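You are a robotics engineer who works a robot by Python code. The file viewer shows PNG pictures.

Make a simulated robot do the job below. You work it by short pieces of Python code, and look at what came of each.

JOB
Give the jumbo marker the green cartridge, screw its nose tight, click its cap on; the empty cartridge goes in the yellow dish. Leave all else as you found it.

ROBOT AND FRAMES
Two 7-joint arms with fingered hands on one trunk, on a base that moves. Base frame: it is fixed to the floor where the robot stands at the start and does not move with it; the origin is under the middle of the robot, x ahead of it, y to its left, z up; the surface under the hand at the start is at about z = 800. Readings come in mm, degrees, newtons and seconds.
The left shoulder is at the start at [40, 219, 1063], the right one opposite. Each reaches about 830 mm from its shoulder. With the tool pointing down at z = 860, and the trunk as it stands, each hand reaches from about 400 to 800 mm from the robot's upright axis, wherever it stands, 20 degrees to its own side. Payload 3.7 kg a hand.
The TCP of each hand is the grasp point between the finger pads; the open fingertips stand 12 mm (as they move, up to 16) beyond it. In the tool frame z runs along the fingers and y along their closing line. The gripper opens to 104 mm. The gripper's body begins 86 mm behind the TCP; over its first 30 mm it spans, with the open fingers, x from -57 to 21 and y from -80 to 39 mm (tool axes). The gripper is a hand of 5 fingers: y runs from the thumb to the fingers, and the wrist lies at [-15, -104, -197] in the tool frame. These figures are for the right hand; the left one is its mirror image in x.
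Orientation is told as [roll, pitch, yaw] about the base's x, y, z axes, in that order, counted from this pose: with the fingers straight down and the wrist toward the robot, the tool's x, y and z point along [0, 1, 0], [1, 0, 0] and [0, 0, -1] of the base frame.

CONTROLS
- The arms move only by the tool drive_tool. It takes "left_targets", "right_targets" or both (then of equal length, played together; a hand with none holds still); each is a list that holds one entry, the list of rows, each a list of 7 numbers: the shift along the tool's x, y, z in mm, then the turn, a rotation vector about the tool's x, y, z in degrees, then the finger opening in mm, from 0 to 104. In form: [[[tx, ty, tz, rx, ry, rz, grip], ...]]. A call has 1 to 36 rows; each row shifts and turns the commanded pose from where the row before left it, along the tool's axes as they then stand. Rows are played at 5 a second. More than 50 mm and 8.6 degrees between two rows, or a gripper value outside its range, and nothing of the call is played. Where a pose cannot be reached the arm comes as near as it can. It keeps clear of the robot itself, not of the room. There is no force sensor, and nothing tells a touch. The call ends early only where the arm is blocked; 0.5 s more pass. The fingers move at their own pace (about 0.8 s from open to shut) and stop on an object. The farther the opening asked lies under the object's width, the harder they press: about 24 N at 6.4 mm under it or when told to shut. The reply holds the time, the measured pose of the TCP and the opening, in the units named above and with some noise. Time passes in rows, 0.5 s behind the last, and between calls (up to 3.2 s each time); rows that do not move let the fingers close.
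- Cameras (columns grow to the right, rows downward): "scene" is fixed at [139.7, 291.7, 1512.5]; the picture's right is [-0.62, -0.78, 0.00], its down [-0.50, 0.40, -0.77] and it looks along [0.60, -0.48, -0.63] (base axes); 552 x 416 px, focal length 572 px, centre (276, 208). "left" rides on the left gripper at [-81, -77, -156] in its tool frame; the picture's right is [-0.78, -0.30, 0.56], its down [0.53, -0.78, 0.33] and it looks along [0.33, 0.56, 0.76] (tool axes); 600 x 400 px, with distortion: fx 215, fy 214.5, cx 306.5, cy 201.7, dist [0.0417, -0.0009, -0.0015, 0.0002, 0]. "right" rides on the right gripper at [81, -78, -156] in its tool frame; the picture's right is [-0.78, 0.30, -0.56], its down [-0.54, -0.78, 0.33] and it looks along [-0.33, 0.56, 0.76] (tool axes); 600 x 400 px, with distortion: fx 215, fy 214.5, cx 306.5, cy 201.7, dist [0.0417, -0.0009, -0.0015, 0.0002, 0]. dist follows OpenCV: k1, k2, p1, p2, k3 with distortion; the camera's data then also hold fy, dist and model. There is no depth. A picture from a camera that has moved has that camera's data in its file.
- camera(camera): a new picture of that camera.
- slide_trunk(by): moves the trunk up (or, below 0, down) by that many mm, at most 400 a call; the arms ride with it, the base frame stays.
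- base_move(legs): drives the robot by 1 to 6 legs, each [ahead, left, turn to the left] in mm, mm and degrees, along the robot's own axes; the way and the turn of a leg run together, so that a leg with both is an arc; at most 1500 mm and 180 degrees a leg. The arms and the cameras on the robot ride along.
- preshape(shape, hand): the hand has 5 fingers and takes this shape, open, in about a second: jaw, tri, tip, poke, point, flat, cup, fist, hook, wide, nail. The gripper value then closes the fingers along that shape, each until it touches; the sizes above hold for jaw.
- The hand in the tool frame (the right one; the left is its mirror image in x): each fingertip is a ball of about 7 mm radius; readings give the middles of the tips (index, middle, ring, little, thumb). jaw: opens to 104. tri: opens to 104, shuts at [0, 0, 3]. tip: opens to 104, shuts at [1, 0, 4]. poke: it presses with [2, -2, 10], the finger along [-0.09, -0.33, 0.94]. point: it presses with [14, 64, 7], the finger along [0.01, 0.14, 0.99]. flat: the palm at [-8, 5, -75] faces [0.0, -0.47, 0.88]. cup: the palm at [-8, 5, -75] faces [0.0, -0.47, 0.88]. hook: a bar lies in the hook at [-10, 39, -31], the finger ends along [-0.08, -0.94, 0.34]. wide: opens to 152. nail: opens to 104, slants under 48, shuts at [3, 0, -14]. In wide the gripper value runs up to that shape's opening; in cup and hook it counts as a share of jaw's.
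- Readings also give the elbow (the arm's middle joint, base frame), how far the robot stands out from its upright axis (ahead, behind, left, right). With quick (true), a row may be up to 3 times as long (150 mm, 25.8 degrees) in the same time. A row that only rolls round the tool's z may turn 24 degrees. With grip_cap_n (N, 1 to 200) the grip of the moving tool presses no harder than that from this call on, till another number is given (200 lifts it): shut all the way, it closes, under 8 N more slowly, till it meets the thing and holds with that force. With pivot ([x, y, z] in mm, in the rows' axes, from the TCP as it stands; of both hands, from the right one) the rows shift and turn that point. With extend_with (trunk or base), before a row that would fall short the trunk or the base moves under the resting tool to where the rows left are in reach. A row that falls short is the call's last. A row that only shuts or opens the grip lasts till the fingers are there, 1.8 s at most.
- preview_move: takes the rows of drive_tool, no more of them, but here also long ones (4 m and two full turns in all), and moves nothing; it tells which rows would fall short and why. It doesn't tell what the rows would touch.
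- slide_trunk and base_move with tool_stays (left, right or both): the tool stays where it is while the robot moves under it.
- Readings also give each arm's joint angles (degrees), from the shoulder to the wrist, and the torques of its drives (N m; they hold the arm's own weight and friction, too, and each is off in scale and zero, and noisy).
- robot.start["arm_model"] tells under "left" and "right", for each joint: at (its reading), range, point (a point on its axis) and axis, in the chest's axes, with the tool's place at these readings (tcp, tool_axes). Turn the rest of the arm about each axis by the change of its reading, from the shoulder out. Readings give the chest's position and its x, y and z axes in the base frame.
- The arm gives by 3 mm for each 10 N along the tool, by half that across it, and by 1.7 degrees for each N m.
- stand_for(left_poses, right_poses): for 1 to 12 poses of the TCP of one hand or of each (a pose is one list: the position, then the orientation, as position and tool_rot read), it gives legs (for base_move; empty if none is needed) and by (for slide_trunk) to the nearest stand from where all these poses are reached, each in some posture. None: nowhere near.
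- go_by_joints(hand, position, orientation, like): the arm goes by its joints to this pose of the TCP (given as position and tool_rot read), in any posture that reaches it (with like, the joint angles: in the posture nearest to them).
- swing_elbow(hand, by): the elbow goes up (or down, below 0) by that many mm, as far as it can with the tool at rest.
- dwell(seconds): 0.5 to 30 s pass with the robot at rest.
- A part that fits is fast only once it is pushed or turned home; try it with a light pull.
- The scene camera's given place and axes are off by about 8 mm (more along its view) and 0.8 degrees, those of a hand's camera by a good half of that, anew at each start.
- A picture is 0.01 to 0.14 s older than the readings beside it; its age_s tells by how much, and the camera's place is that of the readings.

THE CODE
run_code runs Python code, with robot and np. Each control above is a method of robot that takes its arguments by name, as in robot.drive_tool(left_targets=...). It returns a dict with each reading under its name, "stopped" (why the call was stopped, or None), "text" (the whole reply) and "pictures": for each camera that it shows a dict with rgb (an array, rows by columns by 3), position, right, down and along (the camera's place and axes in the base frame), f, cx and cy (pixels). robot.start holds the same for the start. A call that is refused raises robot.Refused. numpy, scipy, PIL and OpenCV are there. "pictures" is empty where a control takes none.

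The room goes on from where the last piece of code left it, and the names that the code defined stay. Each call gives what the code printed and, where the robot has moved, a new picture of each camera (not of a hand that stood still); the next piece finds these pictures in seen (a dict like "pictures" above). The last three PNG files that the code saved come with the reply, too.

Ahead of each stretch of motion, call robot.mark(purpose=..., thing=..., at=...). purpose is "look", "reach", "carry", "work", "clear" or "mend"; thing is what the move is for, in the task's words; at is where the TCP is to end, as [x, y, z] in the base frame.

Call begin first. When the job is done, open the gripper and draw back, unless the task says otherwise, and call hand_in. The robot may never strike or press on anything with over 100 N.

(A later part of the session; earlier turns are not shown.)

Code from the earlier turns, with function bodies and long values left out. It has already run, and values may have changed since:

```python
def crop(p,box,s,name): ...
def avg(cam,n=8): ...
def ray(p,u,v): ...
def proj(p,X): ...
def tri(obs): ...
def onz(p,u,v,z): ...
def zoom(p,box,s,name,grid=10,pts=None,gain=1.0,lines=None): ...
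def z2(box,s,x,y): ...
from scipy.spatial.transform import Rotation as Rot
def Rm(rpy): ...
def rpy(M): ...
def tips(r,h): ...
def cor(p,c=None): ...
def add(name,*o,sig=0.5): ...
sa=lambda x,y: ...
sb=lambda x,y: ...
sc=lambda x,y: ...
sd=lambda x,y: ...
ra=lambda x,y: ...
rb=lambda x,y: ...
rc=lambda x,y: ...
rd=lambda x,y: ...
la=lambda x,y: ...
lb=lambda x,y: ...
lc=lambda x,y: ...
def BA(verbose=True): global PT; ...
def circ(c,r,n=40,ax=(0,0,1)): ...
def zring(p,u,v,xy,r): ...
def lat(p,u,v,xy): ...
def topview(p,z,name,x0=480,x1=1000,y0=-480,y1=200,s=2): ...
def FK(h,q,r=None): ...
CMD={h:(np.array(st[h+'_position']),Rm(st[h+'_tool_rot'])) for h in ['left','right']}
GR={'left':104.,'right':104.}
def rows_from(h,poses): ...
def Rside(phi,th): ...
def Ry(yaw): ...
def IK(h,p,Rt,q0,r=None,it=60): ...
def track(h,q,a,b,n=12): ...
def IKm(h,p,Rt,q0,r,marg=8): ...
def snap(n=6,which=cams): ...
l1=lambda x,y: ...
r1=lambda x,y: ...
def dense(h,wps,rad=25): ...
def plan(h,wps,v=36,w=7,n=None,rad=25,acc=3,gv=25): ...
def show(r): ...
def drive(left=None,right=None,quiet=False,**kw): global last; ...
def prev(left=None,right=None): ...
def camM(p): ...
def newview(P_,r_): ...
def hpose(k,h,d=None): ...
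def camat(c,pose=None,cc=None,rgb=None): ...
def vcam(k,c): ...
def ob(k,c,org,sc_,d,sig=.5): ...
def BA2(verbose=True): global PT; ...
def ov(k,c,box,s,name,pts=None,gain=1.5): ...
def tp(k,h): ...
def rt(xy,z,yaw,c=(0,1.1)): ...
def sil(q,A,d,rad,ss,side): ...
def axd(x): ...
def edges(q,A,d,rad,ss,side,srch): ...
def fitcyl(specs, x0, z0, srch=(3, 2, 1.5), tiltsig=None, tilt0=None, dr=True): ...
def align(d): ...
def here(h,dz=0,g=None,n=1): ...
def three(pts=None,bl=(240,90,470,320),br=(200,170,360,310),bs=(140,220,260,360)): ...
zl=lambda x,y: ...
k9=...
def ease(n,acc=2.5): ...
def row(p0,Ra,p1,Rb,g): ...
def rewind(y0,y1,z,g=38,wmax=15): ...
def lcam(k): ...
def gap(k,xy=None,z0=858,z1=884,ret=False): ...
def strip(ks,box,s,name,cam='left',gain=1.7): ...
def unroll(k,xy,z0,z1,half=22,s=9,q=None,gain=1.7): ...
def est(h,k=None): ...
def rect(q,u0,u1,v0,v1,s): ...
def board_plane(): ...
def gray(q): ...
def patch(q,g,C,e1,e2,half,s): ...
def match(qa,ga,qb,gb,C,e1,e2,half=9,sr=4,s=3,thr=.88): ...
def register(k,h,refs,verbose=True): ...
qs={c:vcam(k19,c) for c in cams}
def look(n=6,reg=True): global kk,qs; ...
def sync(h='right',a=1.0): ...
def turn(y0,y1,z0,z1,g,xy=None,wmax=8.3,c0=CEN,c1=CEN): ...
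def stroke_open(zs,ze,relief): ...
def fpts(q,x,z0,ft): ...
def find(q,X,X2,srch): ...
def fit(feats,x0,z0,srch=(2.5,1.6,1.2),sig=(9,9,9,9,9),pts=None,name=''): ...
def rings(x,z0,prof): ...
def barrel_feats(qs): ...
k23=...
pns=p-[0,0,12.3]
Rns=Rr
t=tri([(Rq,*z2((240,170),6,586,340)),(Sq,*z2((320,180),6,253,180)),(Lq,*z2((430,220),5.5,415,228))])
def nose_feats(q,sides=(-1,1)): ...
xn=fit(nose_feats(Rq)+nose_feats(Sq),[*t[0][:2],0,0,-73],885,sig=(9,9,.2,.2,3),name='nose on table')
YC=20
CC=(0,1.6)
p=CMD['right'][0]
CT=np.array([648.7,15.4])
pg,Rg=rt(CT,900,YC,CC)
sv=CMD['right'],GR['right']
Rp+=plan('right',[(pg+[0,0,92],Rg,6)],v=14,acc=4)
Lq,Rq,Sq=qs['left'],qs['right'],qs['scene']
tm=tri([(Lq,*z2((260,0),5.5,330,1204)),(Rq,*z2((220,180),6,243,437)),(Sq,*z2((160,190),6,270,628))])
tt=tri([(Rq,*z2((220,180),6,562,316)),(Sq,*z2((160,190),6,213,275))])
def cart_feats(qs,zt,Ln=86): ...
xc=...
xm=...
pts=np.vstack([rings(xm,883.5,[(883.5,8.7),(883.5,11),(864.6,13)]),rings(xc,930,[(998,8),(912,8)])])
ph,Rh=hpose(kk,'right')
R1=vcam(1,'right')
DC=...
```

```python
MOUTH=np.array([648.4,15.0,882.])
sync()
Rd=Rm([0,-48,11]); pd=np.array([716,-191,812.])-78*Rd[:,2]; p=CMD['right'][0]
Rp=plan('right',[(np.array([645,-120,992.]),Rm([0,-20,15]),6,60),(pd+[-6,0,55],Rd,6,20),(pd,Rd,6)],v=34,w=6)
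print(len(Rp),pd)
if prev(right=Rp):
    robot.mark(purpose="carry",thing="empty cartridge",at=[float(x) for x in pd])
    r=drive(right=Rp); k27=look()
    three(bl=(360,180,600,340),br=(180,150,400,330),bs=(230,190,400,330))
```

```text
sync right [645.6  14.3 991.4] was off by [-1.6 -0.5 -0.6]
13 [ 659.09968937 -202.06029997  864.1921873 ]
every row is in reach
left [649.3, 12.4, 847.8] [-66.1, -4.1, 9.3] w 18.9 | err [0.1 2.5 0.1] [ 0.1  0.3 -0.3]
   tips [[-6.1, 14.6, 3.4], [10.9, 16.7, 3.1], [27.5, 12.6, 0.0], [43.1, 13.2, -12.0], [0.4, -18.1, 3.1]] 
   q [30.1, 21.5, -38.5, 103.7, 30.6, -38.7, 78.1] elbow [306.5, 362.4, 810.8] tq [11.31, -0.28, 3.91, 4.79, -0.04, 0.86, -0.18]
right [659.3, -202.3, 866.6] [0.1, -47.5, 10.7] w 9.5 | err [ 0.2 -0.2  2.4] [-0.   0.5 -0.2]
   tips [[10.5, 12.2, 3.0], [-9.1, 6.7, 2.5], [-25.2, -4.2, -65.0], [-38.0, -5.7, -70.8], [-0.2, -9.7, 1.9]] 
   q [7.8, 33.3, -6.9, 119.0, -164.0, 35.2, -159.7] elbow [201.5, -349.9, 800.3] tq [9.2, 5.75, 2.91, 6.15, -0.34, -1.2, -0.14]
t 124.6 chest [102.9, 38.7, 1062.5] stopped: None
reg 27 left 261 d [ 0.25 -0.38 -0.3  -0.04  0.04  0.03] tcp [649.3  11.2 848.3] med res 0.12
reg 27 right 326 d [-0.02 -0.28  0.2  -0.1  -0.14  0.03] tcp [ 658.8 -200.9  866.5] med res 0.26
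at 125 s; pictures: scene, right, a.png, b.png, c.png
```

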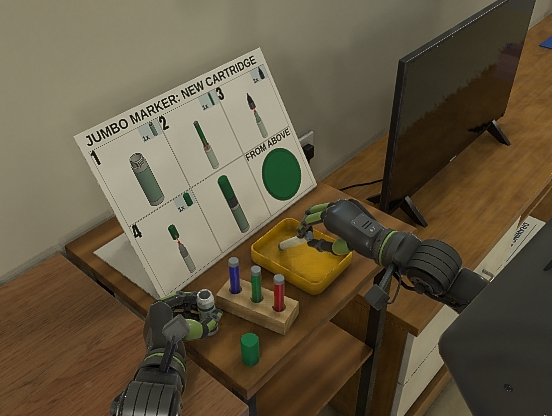

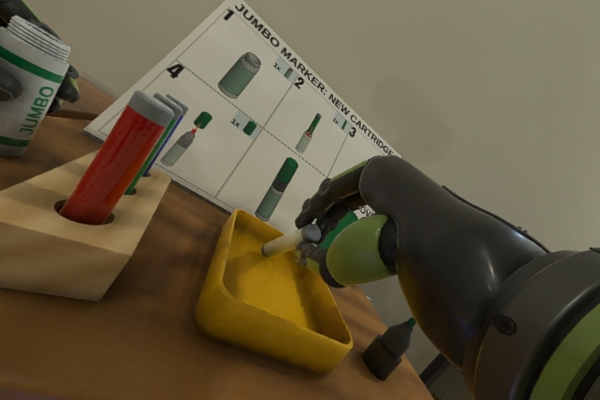

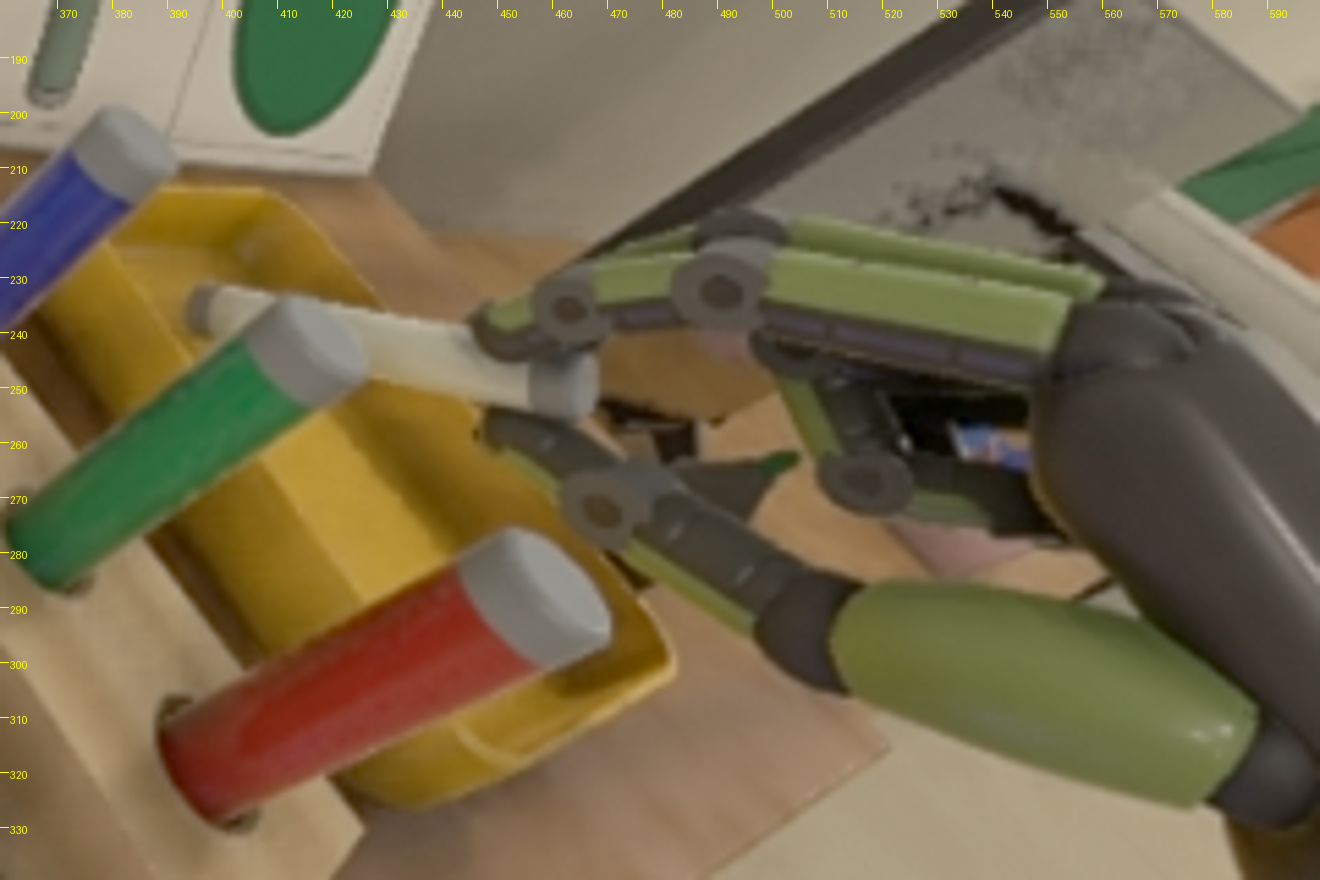

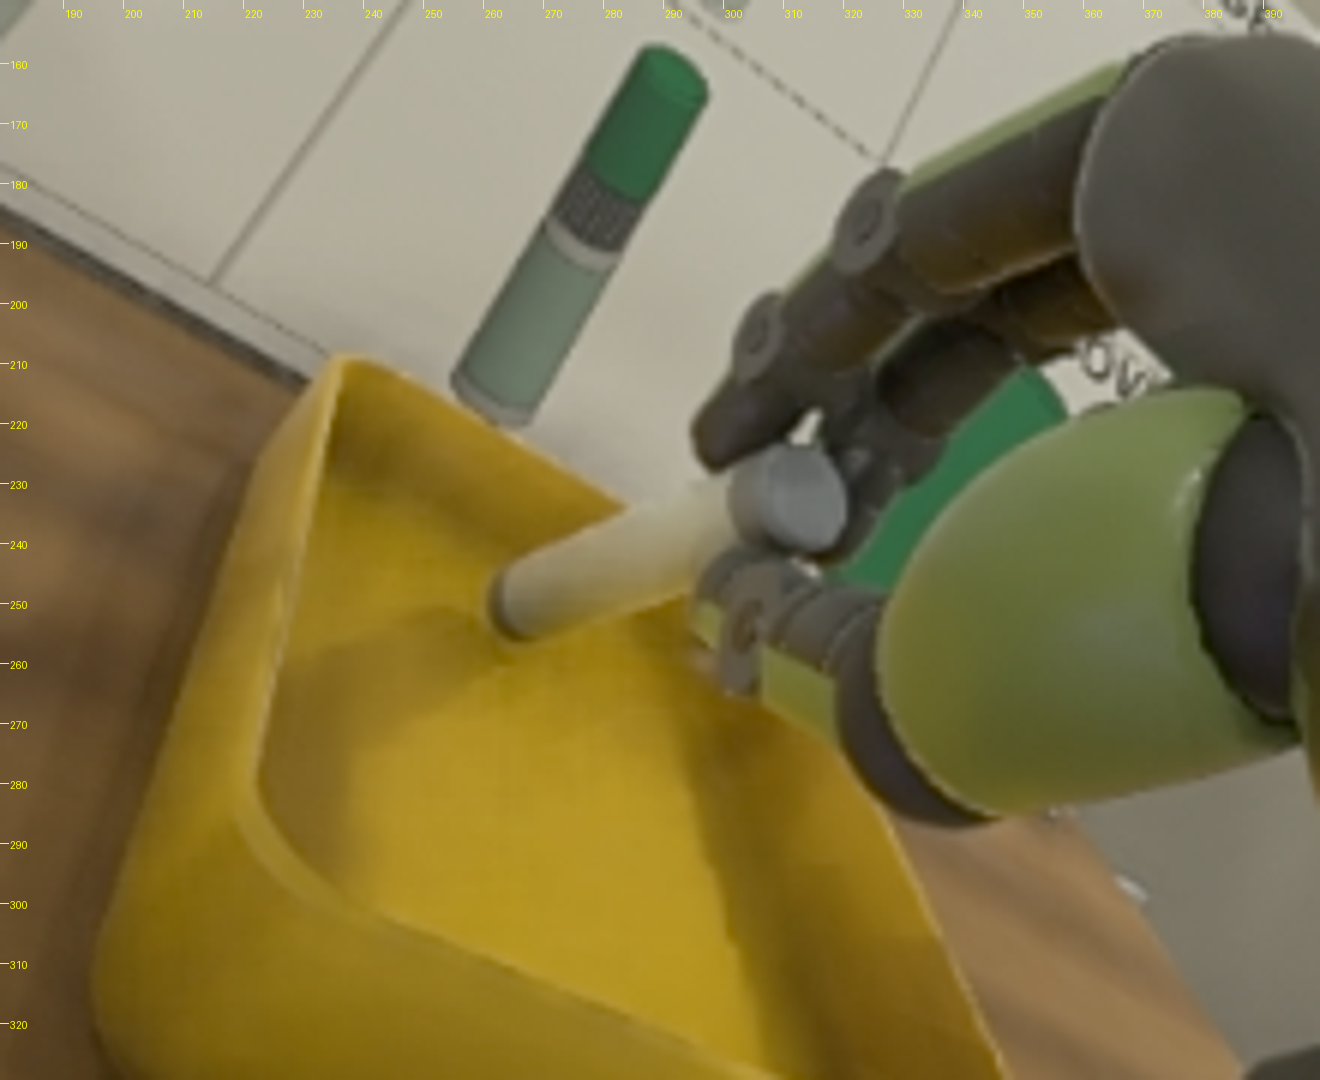

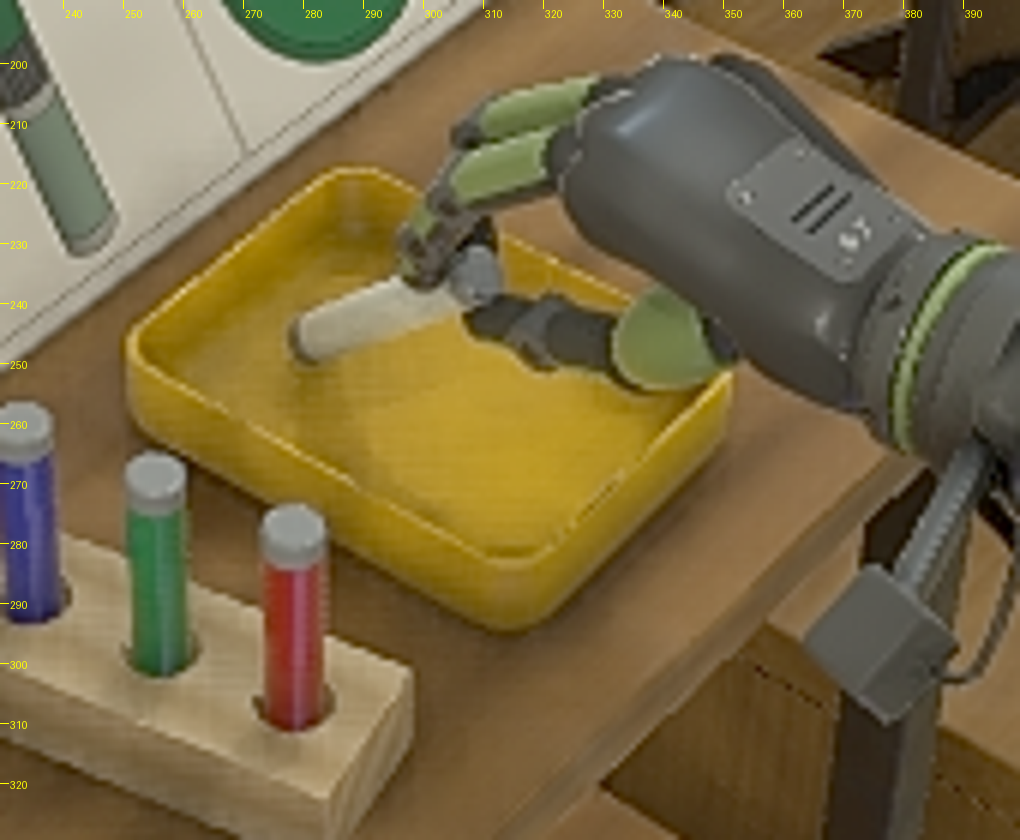

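```python
sync()
p=CMD['right'][0]; p1=p-[0,0,5]
A=[(p-[0,0,3],Rd,6.),(p1,Rd,6.),(p1,Rd,20.),(p1-4*Rd[:,2]-[0,0,1],Rd,30.),(p1-14*Rd[:,2]-[0,0,3],Rd,34.),(p1-28*Rd[:,2]-[0,0,3],Rd,34.)]
GC=PT['green'][:2].copy(); YG=-45
pg,Rg=rt(GC,888,YG,CC)
sv=CMD['right'],GR['right']; CMD['right']=(A[-1][0],Rd); GR['right']=34.
Bp=plan('right',[(np.array([630,-190,940.]),Rm([0,-25,0]),32,40),(pg+[0,-22,62],Ry(-40),30,25),(pg+[0,0,24],Rg,28)],v=34,w=7); CMD['right'],GR['right']=sv
print(len(A+Bp))
if prev(right=A+Bp):
    robot.mark(purpose="clear",thing="empty cartridge",at=[float(x) for x in A[-1][0]])
    r=drive(right=A,quiet=True)
    robot.mark(purpose="reach",thing="green cartridge",at=[float(x) for x in pg])
    r=drive(right=Bp); k28=look()
    three(np.vstack([circ(PT['green'],8),tp(kk,'right')]),bl=(330,150,520,320),br=(230,160,380,300),bs=(200,200,370,330))
```

```text
sync right [ 658.8 -200.9  866.5] was off by [-0.3  1.1  2.3]
20
every row is in reach
left [649.4, 13.0, 848.0] [-66.1, -4.1, 9.3] w 18.9 | err [0.2 3.1 0.3] [ 0.1  0.3 -0.3]
   tips [[-6.1, 14.6, 3.4], [10.9, 16.7, 3.1], [27.5, 12.6, 0.0], [43.1, 13.2, -12.0], [0.4, -18.1, 3.1]] 
   q [30.1, 21.5, -38.5, 104.0, 30.5, -38.9, 78.3] elbow [305.9, 362.0, 813.5] tq [10.66, 0.65, 3.36, 4.36, -0.03, 0.59, -0.22]
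right [631.6, -66.8, 909.3] [-0.2, 0.1, -45.3] w 27.6 | err [ 0.6  0.6 -2.7] [-0.1  0.2 -0.3]
   tips [[9.3, 20.6, 3.5], [-9.3, 20.8, 3.6], [-24.6, -7.3, -55.4], [-36.1, -7.3, -61.9], [-0.2, -21.8, 2.9]] 
   q [91.9, 21.7, -83.9, 95.0, -122.3, 112.5, -70.1] elbow [446.9, -277.7, 1074.8] tq [16.23, 1.6, 5.53, 0.56, -0.73, 0.23, -0.11]
t 130.9 chest [103.5, 39.3, 1062.3] stopped: None
reg 28 left 267 d [ 0.69 -0.49 -0.8  -0.04 -0.    0.04] tcp [649.6  11.7 848.4] med res 0.13
reg 28 right 91 d [-0.65 -0.07 -0.15 -0.05  0.01  0.04] tcp [631.  -66.7 909.7] med res 0.24
at 131 s; pictures: scene, right, a.png, b.png, c.png
```

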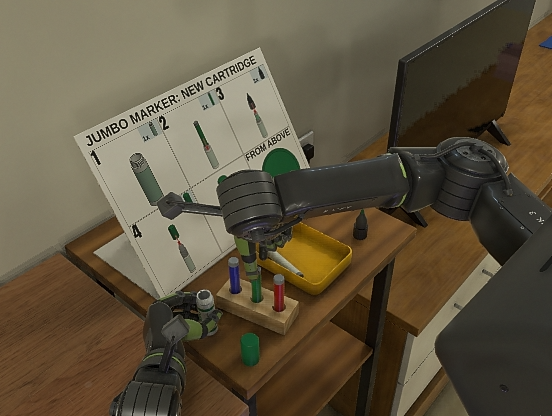

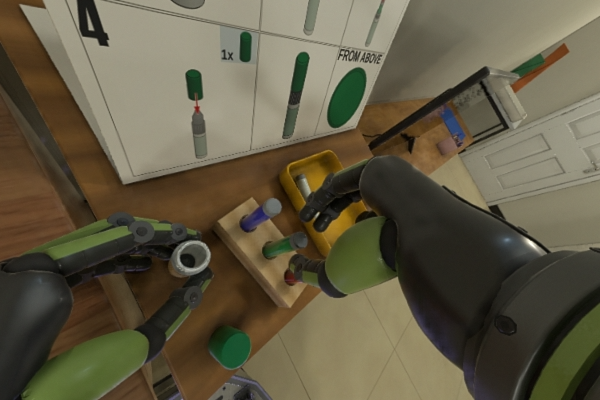

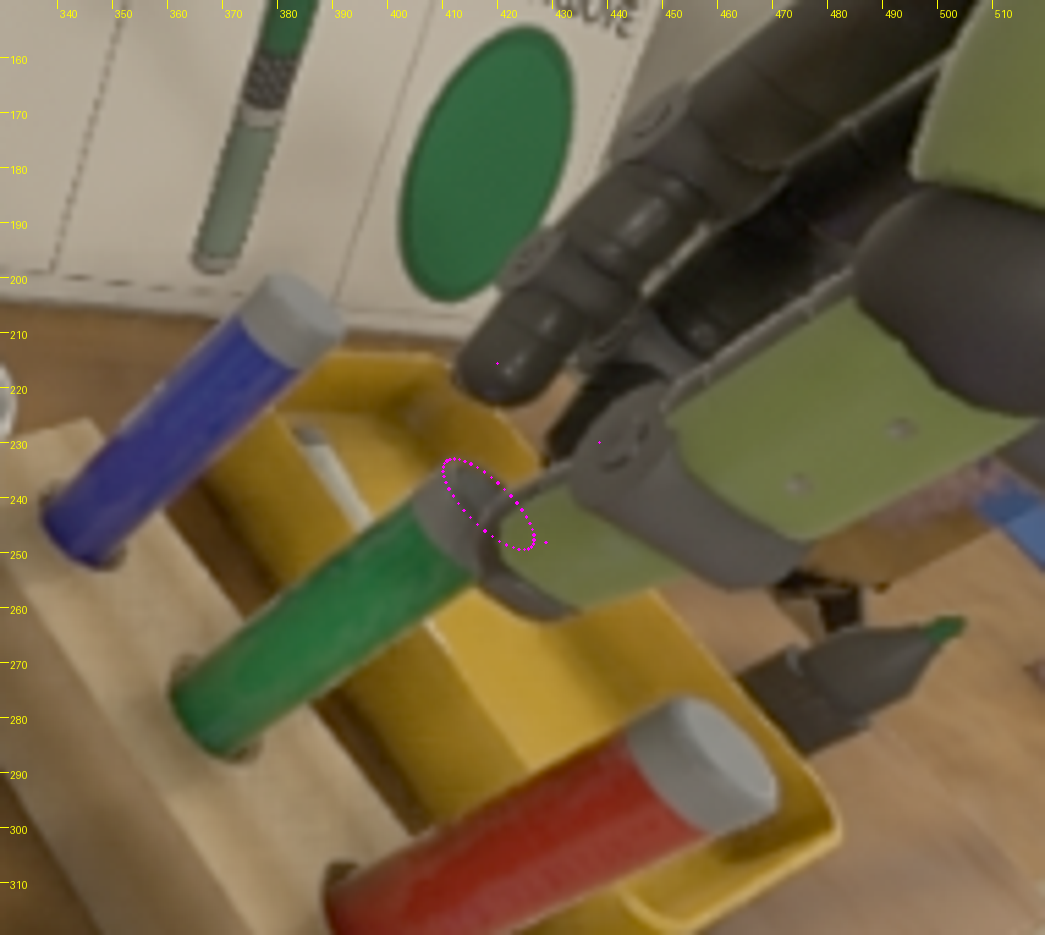

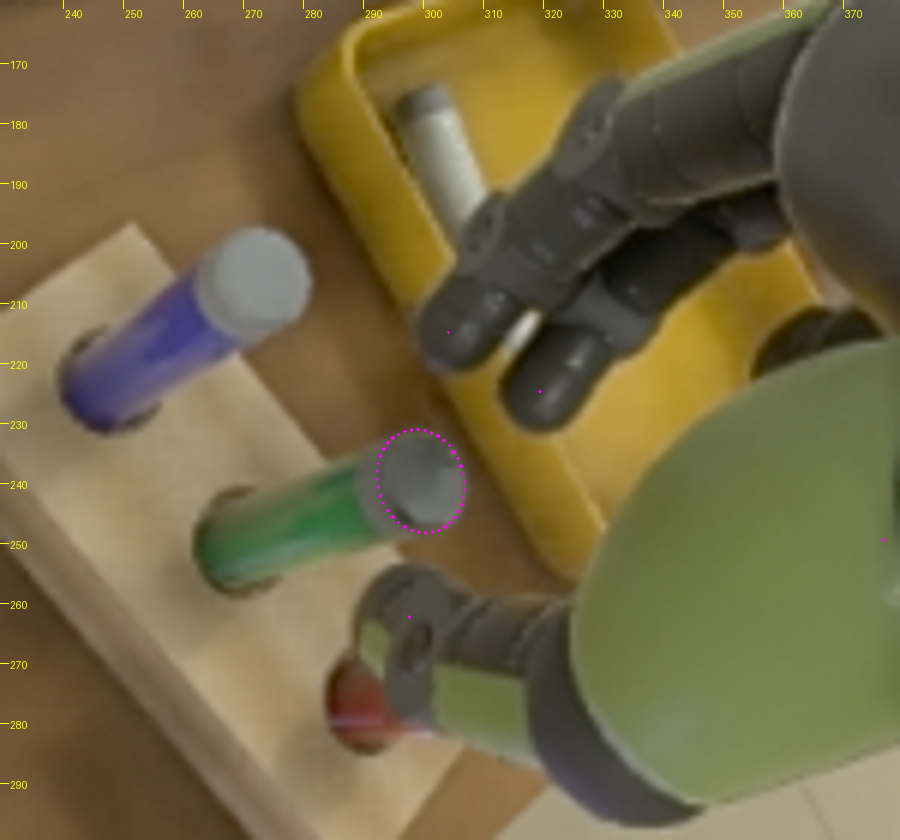

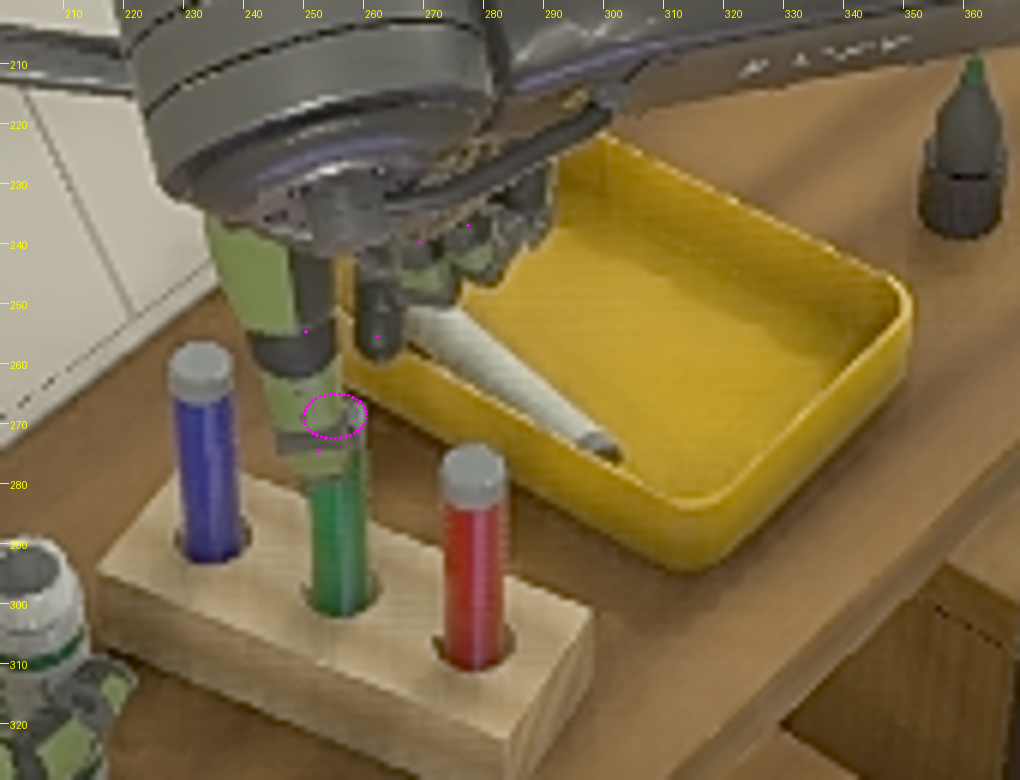

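```python
Lq,Rq,Sq=qs['left'],qs['right'],qs['scene']
zoom(Rq,(160,230,225,290),12,'d.png',gain=1.5,pts=proj(Rq,np.vstack([circ(MOUTH,8.4),circ(MOUTH,11),circ(MOUTH-[0,0,9],13)])))
xm=fit([(q,('ring',8.4,882,0,355)) for q in (Lq,Sq,Rq)]+barrel_feats(qs),[*MOUTH[:2],0,0.01,0],882,sig=(9,9,9,9,1),name='mouth')
sync()
pg,Rg=rt(GC,888.5,YG,(-.5,1.6))
A=plan('right',[(pg,Rg,26)],v=9)+[(pg,Rg,18.),(pg,Rg,8.5)]
sv=CMD['right'],GR['right']; CMD['right']=(pg,Rg); GR['right']=8.5
YI=20
pi_,Ri=rt(xm[:2],882+80+14,YI,CC)
Bp=plan('right',[(pg+[0,0,40],Rg,8.5,5),(pg+[0,0,104],Rg,8.5,16),(pi_+[0,0,16],Ri,8.5,12),(pi_,Ri,8.5)],v=22,w=7); CMD['right'],GR['right']=sv
print(len(A+Bp))
if prev(right=A+Bp):
    robot.mark(purpose="reach",thing="green cartridge",at=[float(x) for x in pg])
    r=drive(right=A,quiet=True); print(r['right_width'],r['right_fingertips'])
    robot.mark(purpose="carry",thing="green cartridge",at=[float(x) for x in pi_])
    r=drive(right=Bp); k29=look()
    ov(kk,'left',(270,20,490,270),5,'a.png'); ov(kk,'right',(230,200,340,290),8,'b.png')
```

```text
mouth at z 882 [648.24  15.81] tilt [-0.87  1.64] dz -0.28 
     [('l', 'r', 882, -0.02), ('s', 'r', 882, -0.0), ('r', 'r', 882, -0.27), ('l', 'r', 864.6, 0.11), ('l', 'r', 860.3, -0.8), ('l', 's', 858, -0.2), ('l', 's', 866, -0.32), ('s', 'r', 801.5, 0.09), ('s', 's', 858, -0.01), ('s', 's', 850, 0.11), ('s', 'r', 864.6, 0.25), ('s', 'r', 860.3, -0.2)]
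sync right [631.  -66.7 909.7] was off by [-0.1  0.8 -2.3]
24
every row is in reach
12.4 [[9.3, 12.3, 4.6], [-9.5, 12.0, 1.8], [-25.1, -7.0, -61.3], [-36.2, -8.0, -67.1], [1.7, -7.3, 0.8]]
left [650.3, 12.2, 848.8] [-66.0, -4.2, 9.3] w 19.1 | err [1.1 2.3 1.1] [ 0.2  0.2 -0.3]
   tips [[-5.0, 15.4, 3.5], [11.6, 16.9, 3.7], [27.5, 12.6, 0.0], [43.1, 13.2, -12.0], [0.4, -18.1, 3.1]] 
   q [30.1, 21.5, -38.5, 103.9, 30.5, -38.9, 78.2] elbow [305.9, 362.0, 813.5] tq [10.81, 0.4, 3.44, 4.88, -0.01, 0.61, -0.13]
right [647.2, 13.6, 977.0] [0.0, 0.1, 19.7] w 13.4 | err [ 0.5 -1.7  1. ] [-0.   0.1 -0.3]
   tips [[9.0, 13.4, 2.7], [-8.9, 11.7, 3.6], [-25.0, -3.9, -64.9], [-36.7, -5.9, -70.9], [1.1, -9.1, 0.5]] 
   q [108.1, 25.7, -93.6, 93.2, -102.1, 69.2, -127.6] elbow [423.3, -299.8, 1153.7] tq [15.48, 1.87, 5.88, -1.13, -0.66, -0.63, -0.08]
t 137.8 chest [103.5, 39.4, 1062.6] stopped: None
reg 29 left 195 d [ 0.   -0.81 -0.56 -0.1   0.08  0.1 ] tcp [649.3  11.4 848.7] med res 0.22
reg 29 right 266 d [-0.28 -0.25  0.05 -0.05  0.1   0.05] tcp [646.9  13.8 977. ] med res 0.31
at 138 s; pictures: scene, right, d.png, a.png, b.png
```

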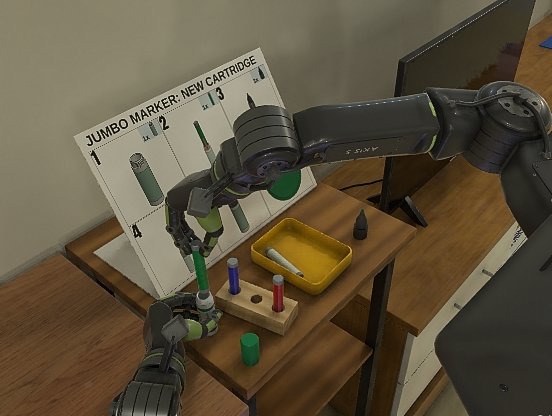

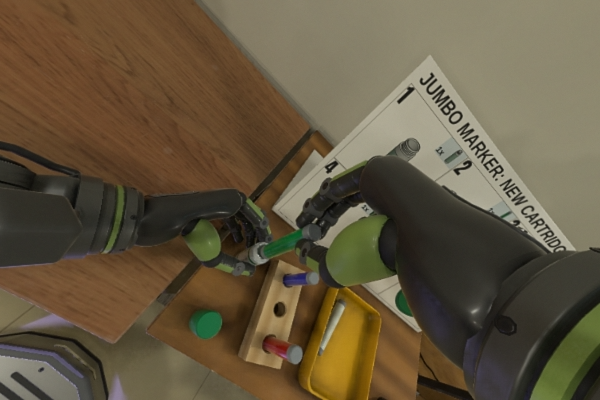

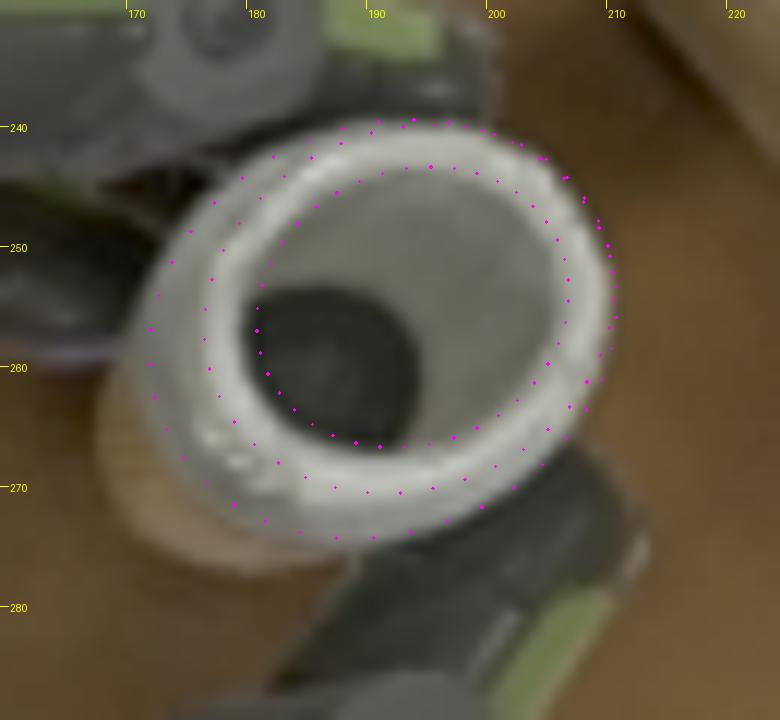

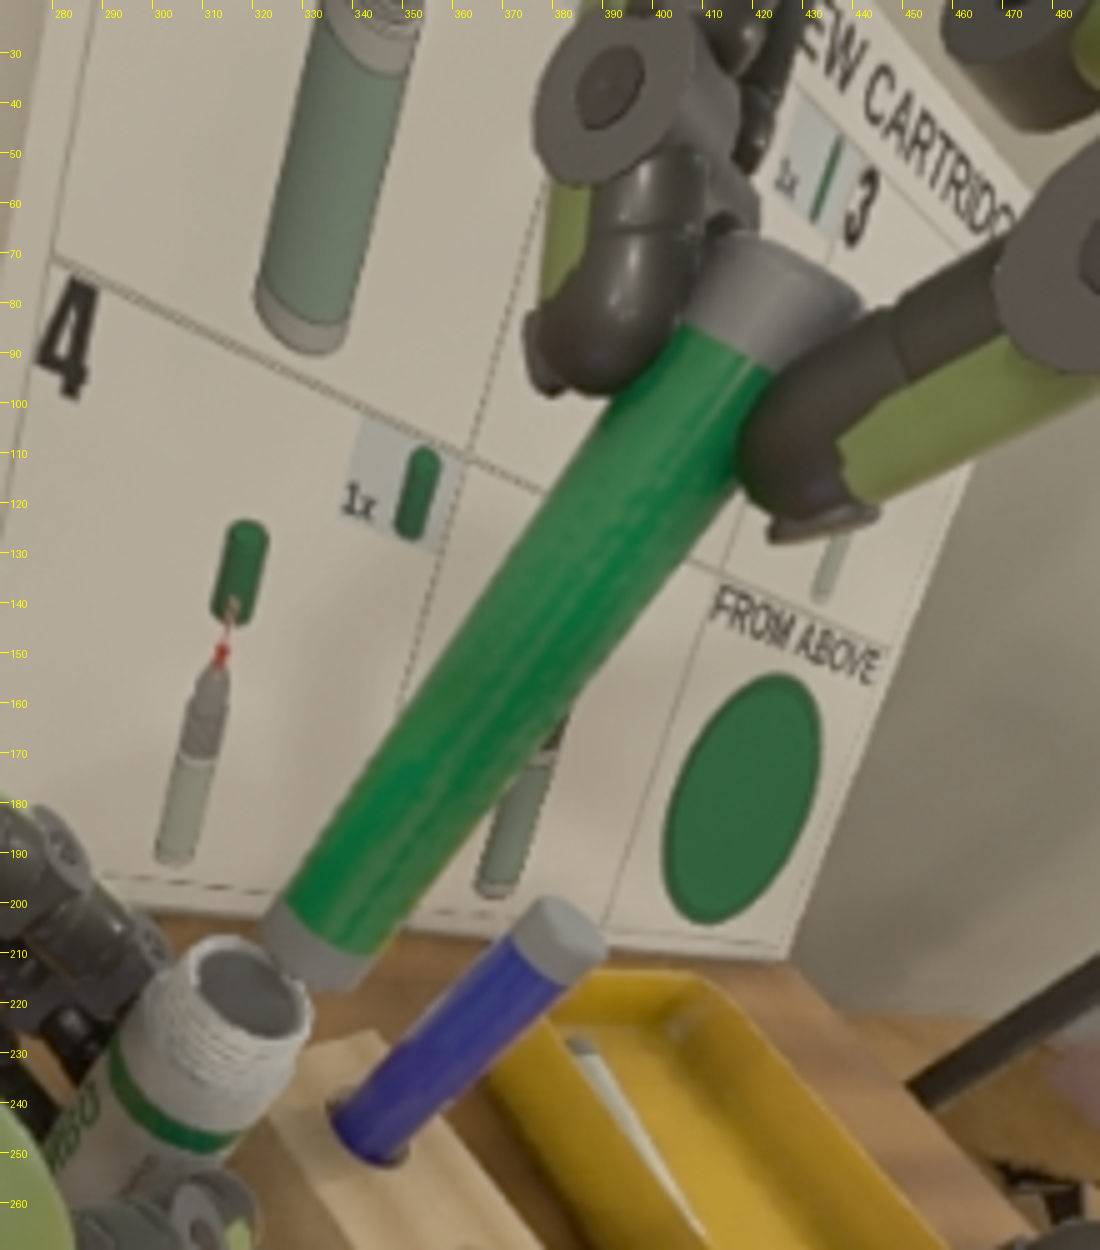

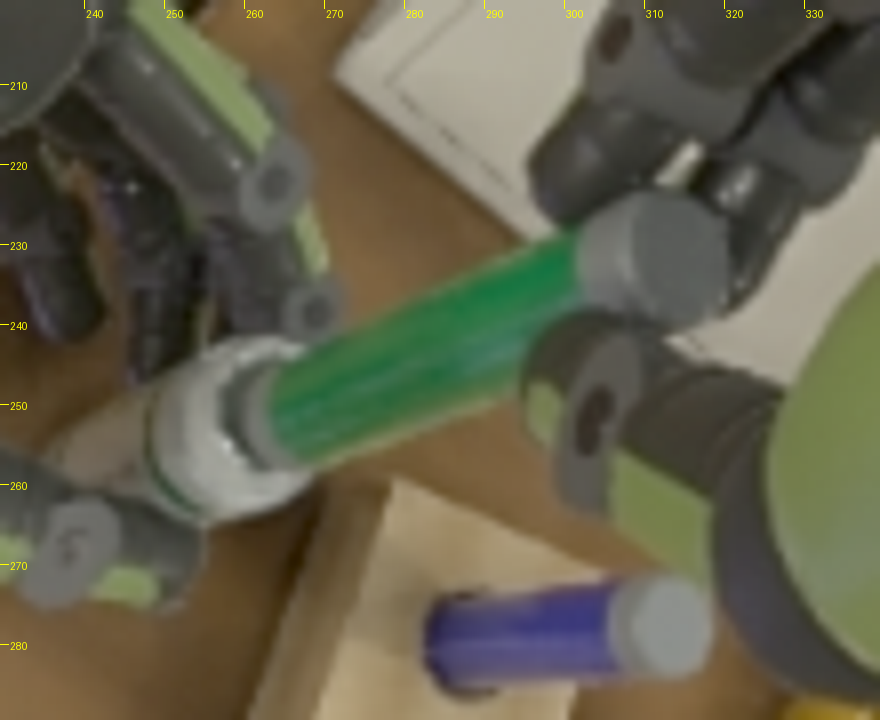

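```python
R28=vcam(k28,'right')
for z in (812,819): print('bore floor',z,onz(R28,186.3,260.5,z))
xo=fit([(R28,('ring',8.4,882,0,355)),(R28,('ring',13,801.5,-60,60))],[648.2,15.8,0,.01,0],882,sig=(9,9,9,9,.01),name='k28 right only')
Lq,Rq,Sq=qs['left'],qs['right'],qs['scene']
def cart_fit(x0,z0,zt):
    Lq,Rq,Sq=qs['left'],qs['right'],qs['scene']; F=[]
    for q in (Lq,Rq,Sq): F+=[(q,('sil',8,max(zt-80,898),zt-30,sd)) for sd in (-1,1)]
    F+=[(Lq,('ring',8,zt-8,-50,50)),(Rq,('ring',8,zt-8,-50,50)),(Lq,('ring',8,zt-83,-60,60)),(Rq,('ring',8,zt-83,-60,60))]
    return fit(F,x0,z0,sig=(9,9,9,9,3),name='cart')
print(tri([(Lq,*z2((270,20),5,795,268)),(Rq,*z2((230,200),8,680,255))]))
xc=cart_fit([648,14,.02,.03,0],895,984)
xm=fit([(Lq,('ring',8.4,882,0,355)),(Sq,('ring',8.4,882,-100,100)),(Rq,('ring',8.4,882,-70,70)),(Rq,('ring',13,873,110,130))]+barrel_feats(qs),[648.2,15.8,-.01,0.02,0],882,sig=(9,9,9,9,1),name='mouth')
pts=np.vstack([rings(xm,882,[(882,8.4),(864.6,13)]),rings(xc,895,[(984,8),(976,8),(901,8),(897,8)])])
ov(kk,'left',(290,170,380,250),12,'a.png',pts); ov(kk,'right',(240,215,330,275),12,'b.png',pts); ov(kk,'scene',(180,235,230,315),12,'c.png',pts)
```

```text
bore floor 812 [650.8  11.2 812. ]
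bore floor 819 [650.4  12.1 819. ]
k28 right only at z 882 [648.32  15.83] tilt [-0.92  2.05] dz 0.0 
     [('r', 'r', 882, -0.21), ('r', 'r', 801.5, -0.0)]
(array([652.2,  15.5, 984.5]), [0.0, 0.0])
cart at z 895 [645.48  14.4 ] tilt [4.   0.57] dz 0.99 
     [('l', 's', 904, -0.6), ('l', 's', 904, -0.03), ('r', 's', 904, 0.24), ('r', 's', 904, 0.2), ('s', 's', 904, 0.4), ('s', 's', 904, 0.93), ('l', 'r', 976, -0.27), ('r', 'r', 976, 0.33), ('l', 'r', 901, 0.48), ('r', 'r', 901, -0.19)]
mouth at z 882 [648.05  15.85] tilt [-0.6   1.21] dz 0.44 
     [('l', 'r', 882, -0.09), ('s', 'r', 882, -0.1), ('r', 'r', 882, 0.18), ('r', 'r', 873, -0.39), ('l', 'r', 864.6, 0.31), ('l', 'r', 860.3, -0.59), ('l', 's', 858, -0.13), ('l', 's', 866, -0.37), ('s', 'r', 801.5, -0.02), ('s', 's', 858, 0.2), ('s', 's', 850, 0.52), ('s', 'r', 864.6, 0.35), ('s', 'r', 860.3, -0.22)]
at 138 s; pictures: a.png, b.png, c.png
```

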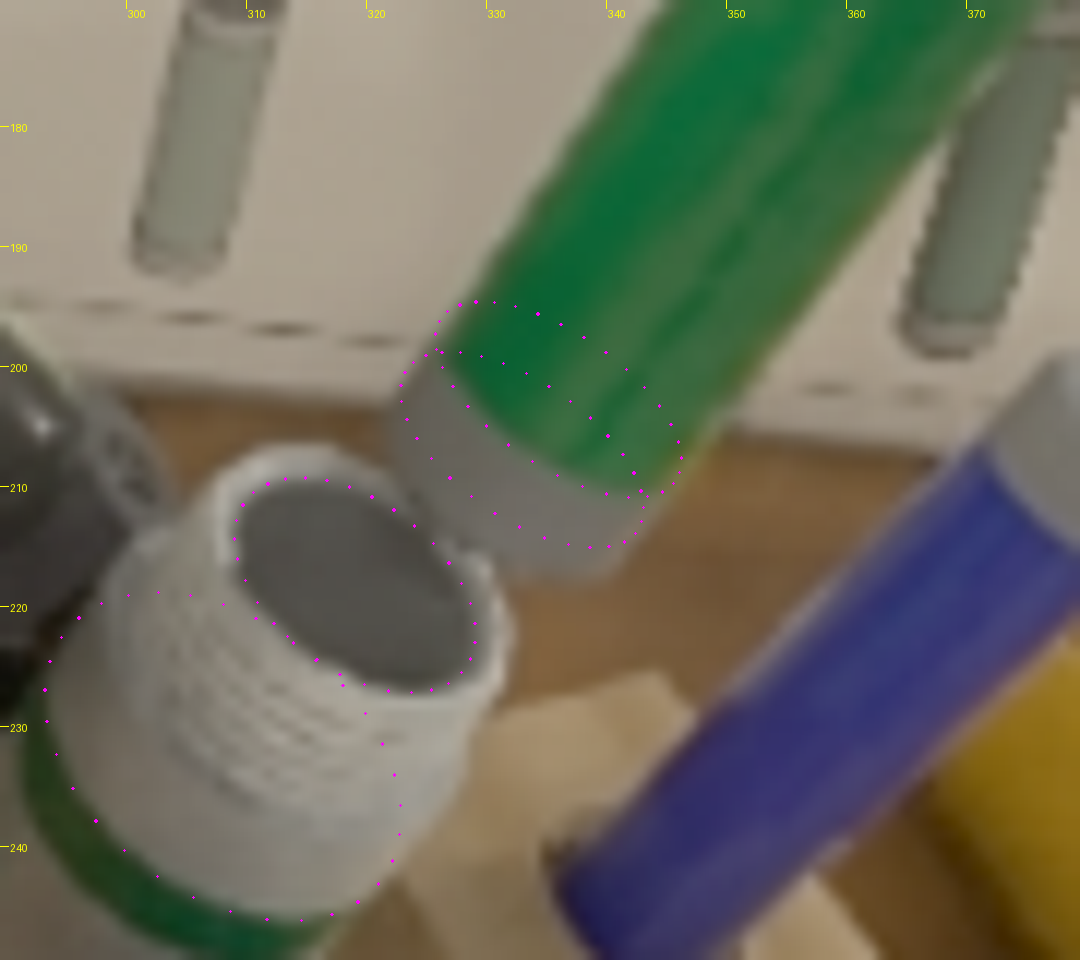

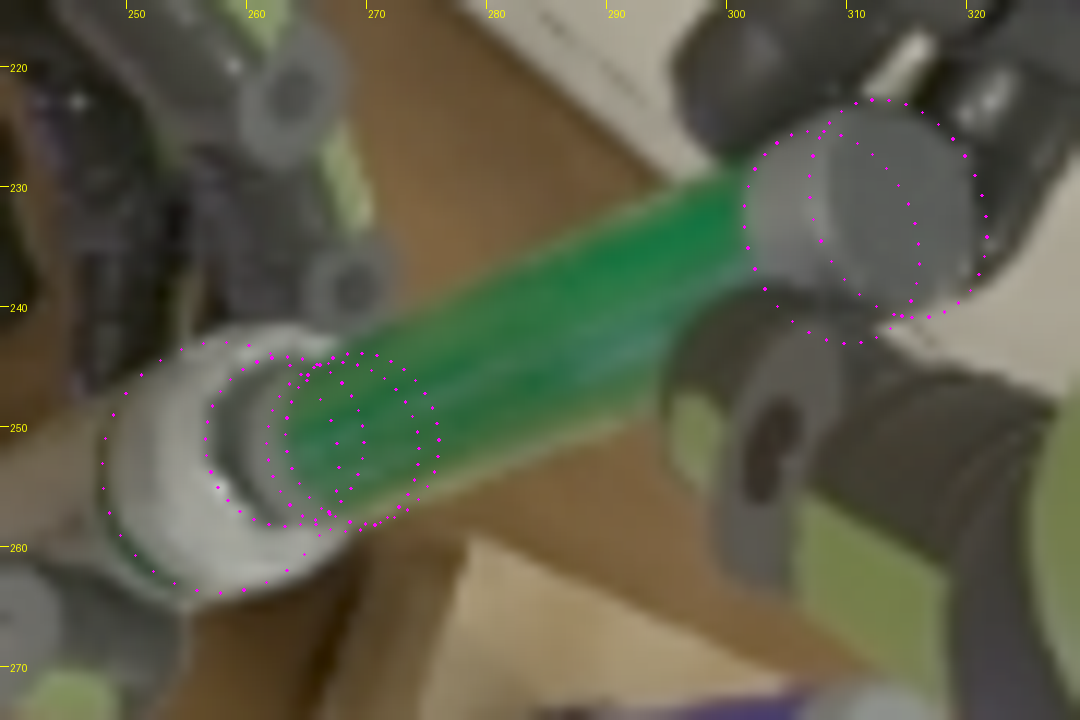

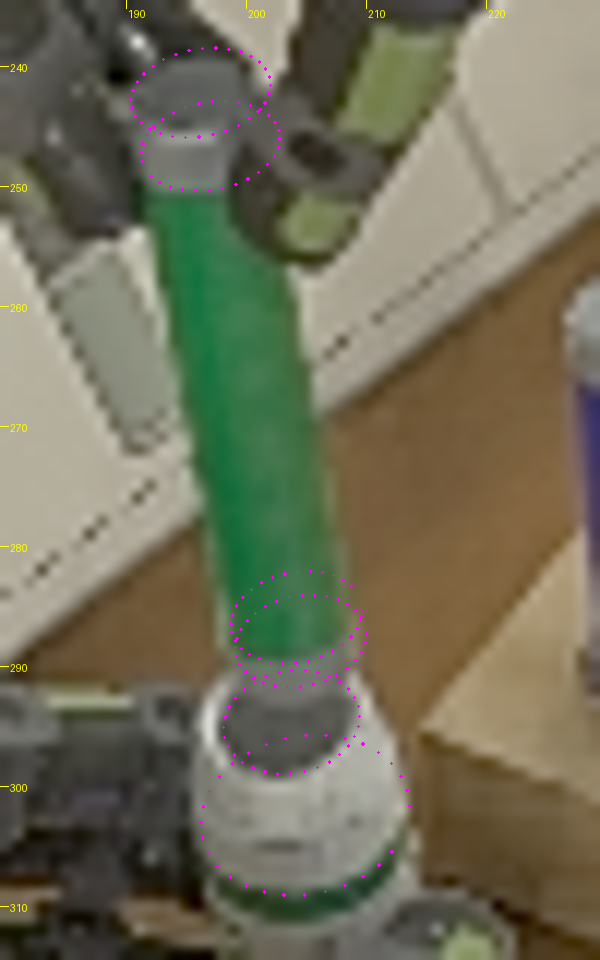

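```python
def rot_between(a,b):
    a=a/np.linalg.norm(a); b=b/np.linalg.norm(b); c=np.cross(a,b); s=np.linalg.norm(c)
    return Rot.from_rotvec(c/max(s,1e-9)*np.arcsin(s)).as_matrix()
def realign(P_obj,d_obj,P_to,d_to):
    # hand move that takes the held point/axis to the target point/axis (relative to the present command)
    ph=hpose(kk,'right')[0]; Q=rot_between(d_obj,d_to)
    return CMD['right'][0]+(P_to+Q@(ph-P_obj)-ph),Q@CMD['right'][1]
sync()
dB=axd([0,0,*np.radians([-0.75,1.7])]); MO=np.array([648.1,15.85,882.2])
p2,R2=realign(np.r_[xc[:2],895.5],axd(xc),MO+dB*5.5,dB)
Rp=plan('right',[(p2,R2,8.5)],n=5)
robot.mark(purpose="carry",thing="green cartridge",at=[float(x) for x in p2])
r=drive(right=Rp); k30=look()
def cart_fit(x0,z0,zt):
    Lq,Rq,Sq=qs['left'],qs['right'],qs['scene']; F=[]
    for q in (Lq,Rq,Sq): F+=[(q,('sil',8.2,max(zt-78,900),zt-30,sd)) for sd in (-1,1)]
    F+=[(Lq,('ring',8.2,zt-8,-50,50)),(Rq,('ring',8.2,zt-8,-50,50)),(Lq,('ring',8.2,zt-83,-60,60)),(Rq,('ring',8.2,zt-83,-60,60))]
    return fit(F,x0,z0,sig=(9,9,9,9,3),name='cart')
xc=cart_fit([*MO[:2],-.013,.03,0],887,977)
Lq,Rq,Sq=qs['left'],qs['right'],qs['scene']
xm=fit([(Lq,('ring',8.4,882,-100,100)),(Sq,('ring',8.4,882,-60,60)),(Rq,('ring',13,873,110,130)),(Rq,('ring',13,873,-130,-110))]+barrel_feats(qs),[648.2,15.8,-.01,0.02,0],882,sig=(9,9,9,9,1),name='mouth')
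pts=np.vstack([rings(xm,882,[(882,8.4)]),rings(xc,887,[(977,8),(887.5,8)])])
ov(kk,'left',(290,175,370,250),13,'a.png',pts); ov(kk,'right',(240,215,330,275),12,'b.png'); ov(kk,'scene',(180,235,230,315),12,'c.png')
```

```text
sync right [646.9  13.8 977. ] was off by [ 0.2 -1.5  1. ]
left [650.4, 12.2, 848.8] [-66.1, -4.1, 9.2] w 19.3 | err [1.2 2.3 1.1] [ 0.1  0.3 -0.4]
   tips [[-5.0, 15.4, 3.5], [11.6, 16.9, 3.7], [27.5, 12.6, 0.0], [43.1, 13.2, -12.0], [0.4, -18.1, 3.1]] 
   q [30.1, 21.5, -38.5, 103.9, 30.5, -38.9, 78.2] elbow [305.9, 362.0, 813.5] tq [10.6, 0.01, 3.35, 4.55, 0.01, 0.56, -0.19]
right [642.7, 16.2, 968.2] [-2.5, -4.0, 19.8] w 13.4 | err [-0.  -0.8 -0.8] [ 0.2  0.1 -0.4]
   tips [[9.0, 13.4, 2.7], [-10.0, 10.6, 3.3], [-25.0, -3.9, -64.9], [-36.7, -5.9, -70.9], [1.1, -9.1, 0.5]] 
   q [108.1, 26.3, -95.3, 98.5, -109.1, 68.1, -122.0] elbow [422.4, -298.3, 1151.1] tq [15.46, 0.84, 6.17, -1.76, -0.63, -0.53, -0.17]
t 139.3 chest [103.5, 39.3, 1062.6] stopped: None
reg 30 left 183 d [ 0.04 -0.61 -0.57 -0.04  0.06  0.15] tcp [649.3  11.4 848.7] med res 0.23
reg 30 right 199 d [ 0.14 -0.19 -0.43 -0.08  0.03  0.02] tcp [643.2  17.  968.2] med res 0.26
cart at z 887 [649.83  14.67] tilt [-1.65  2.31] dz -0.29 
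     [('l', 's', 900, -1.2), ('l', 's', 900, 0.02), ('r', 's', 900, -0.08), ('r', 's', 900, 0.37), ('s', 's', 900, 0.07), ('s', 's', 900, 0.63), ('l', 'r', 969, -0.16), ('r', 'r', 969, 0.33), ('l', 'r', 894, 0.3), ('r', 'r', 894, -0.38)]
mouth at z 882 [647.31  16.74] tilt [-0.79  1.91] dz 1.32 
     [('l', 'r', 882, -0.23), ('s', 'r', 882, 0.25), ('r', 'r', 873, -0.31), ('r', 'r', 873, -0.47), ('l', 'r', 864.6, 0.53), ('l', 'r', 860.3, -0.4), ('l', 's', 858, -0.04), ('l', 's', 866, -0.58), ('s', 'r', 801.5, 0.01), ('s', 's', 858, 0.06), ('s', 's', 850, 0.31), ('s', 'r', 864.6, 0.4), ('s', 'r', 860.3, -0.1)]
at 139 s; pictures: scene, right, a.png, b.png, c.png
```

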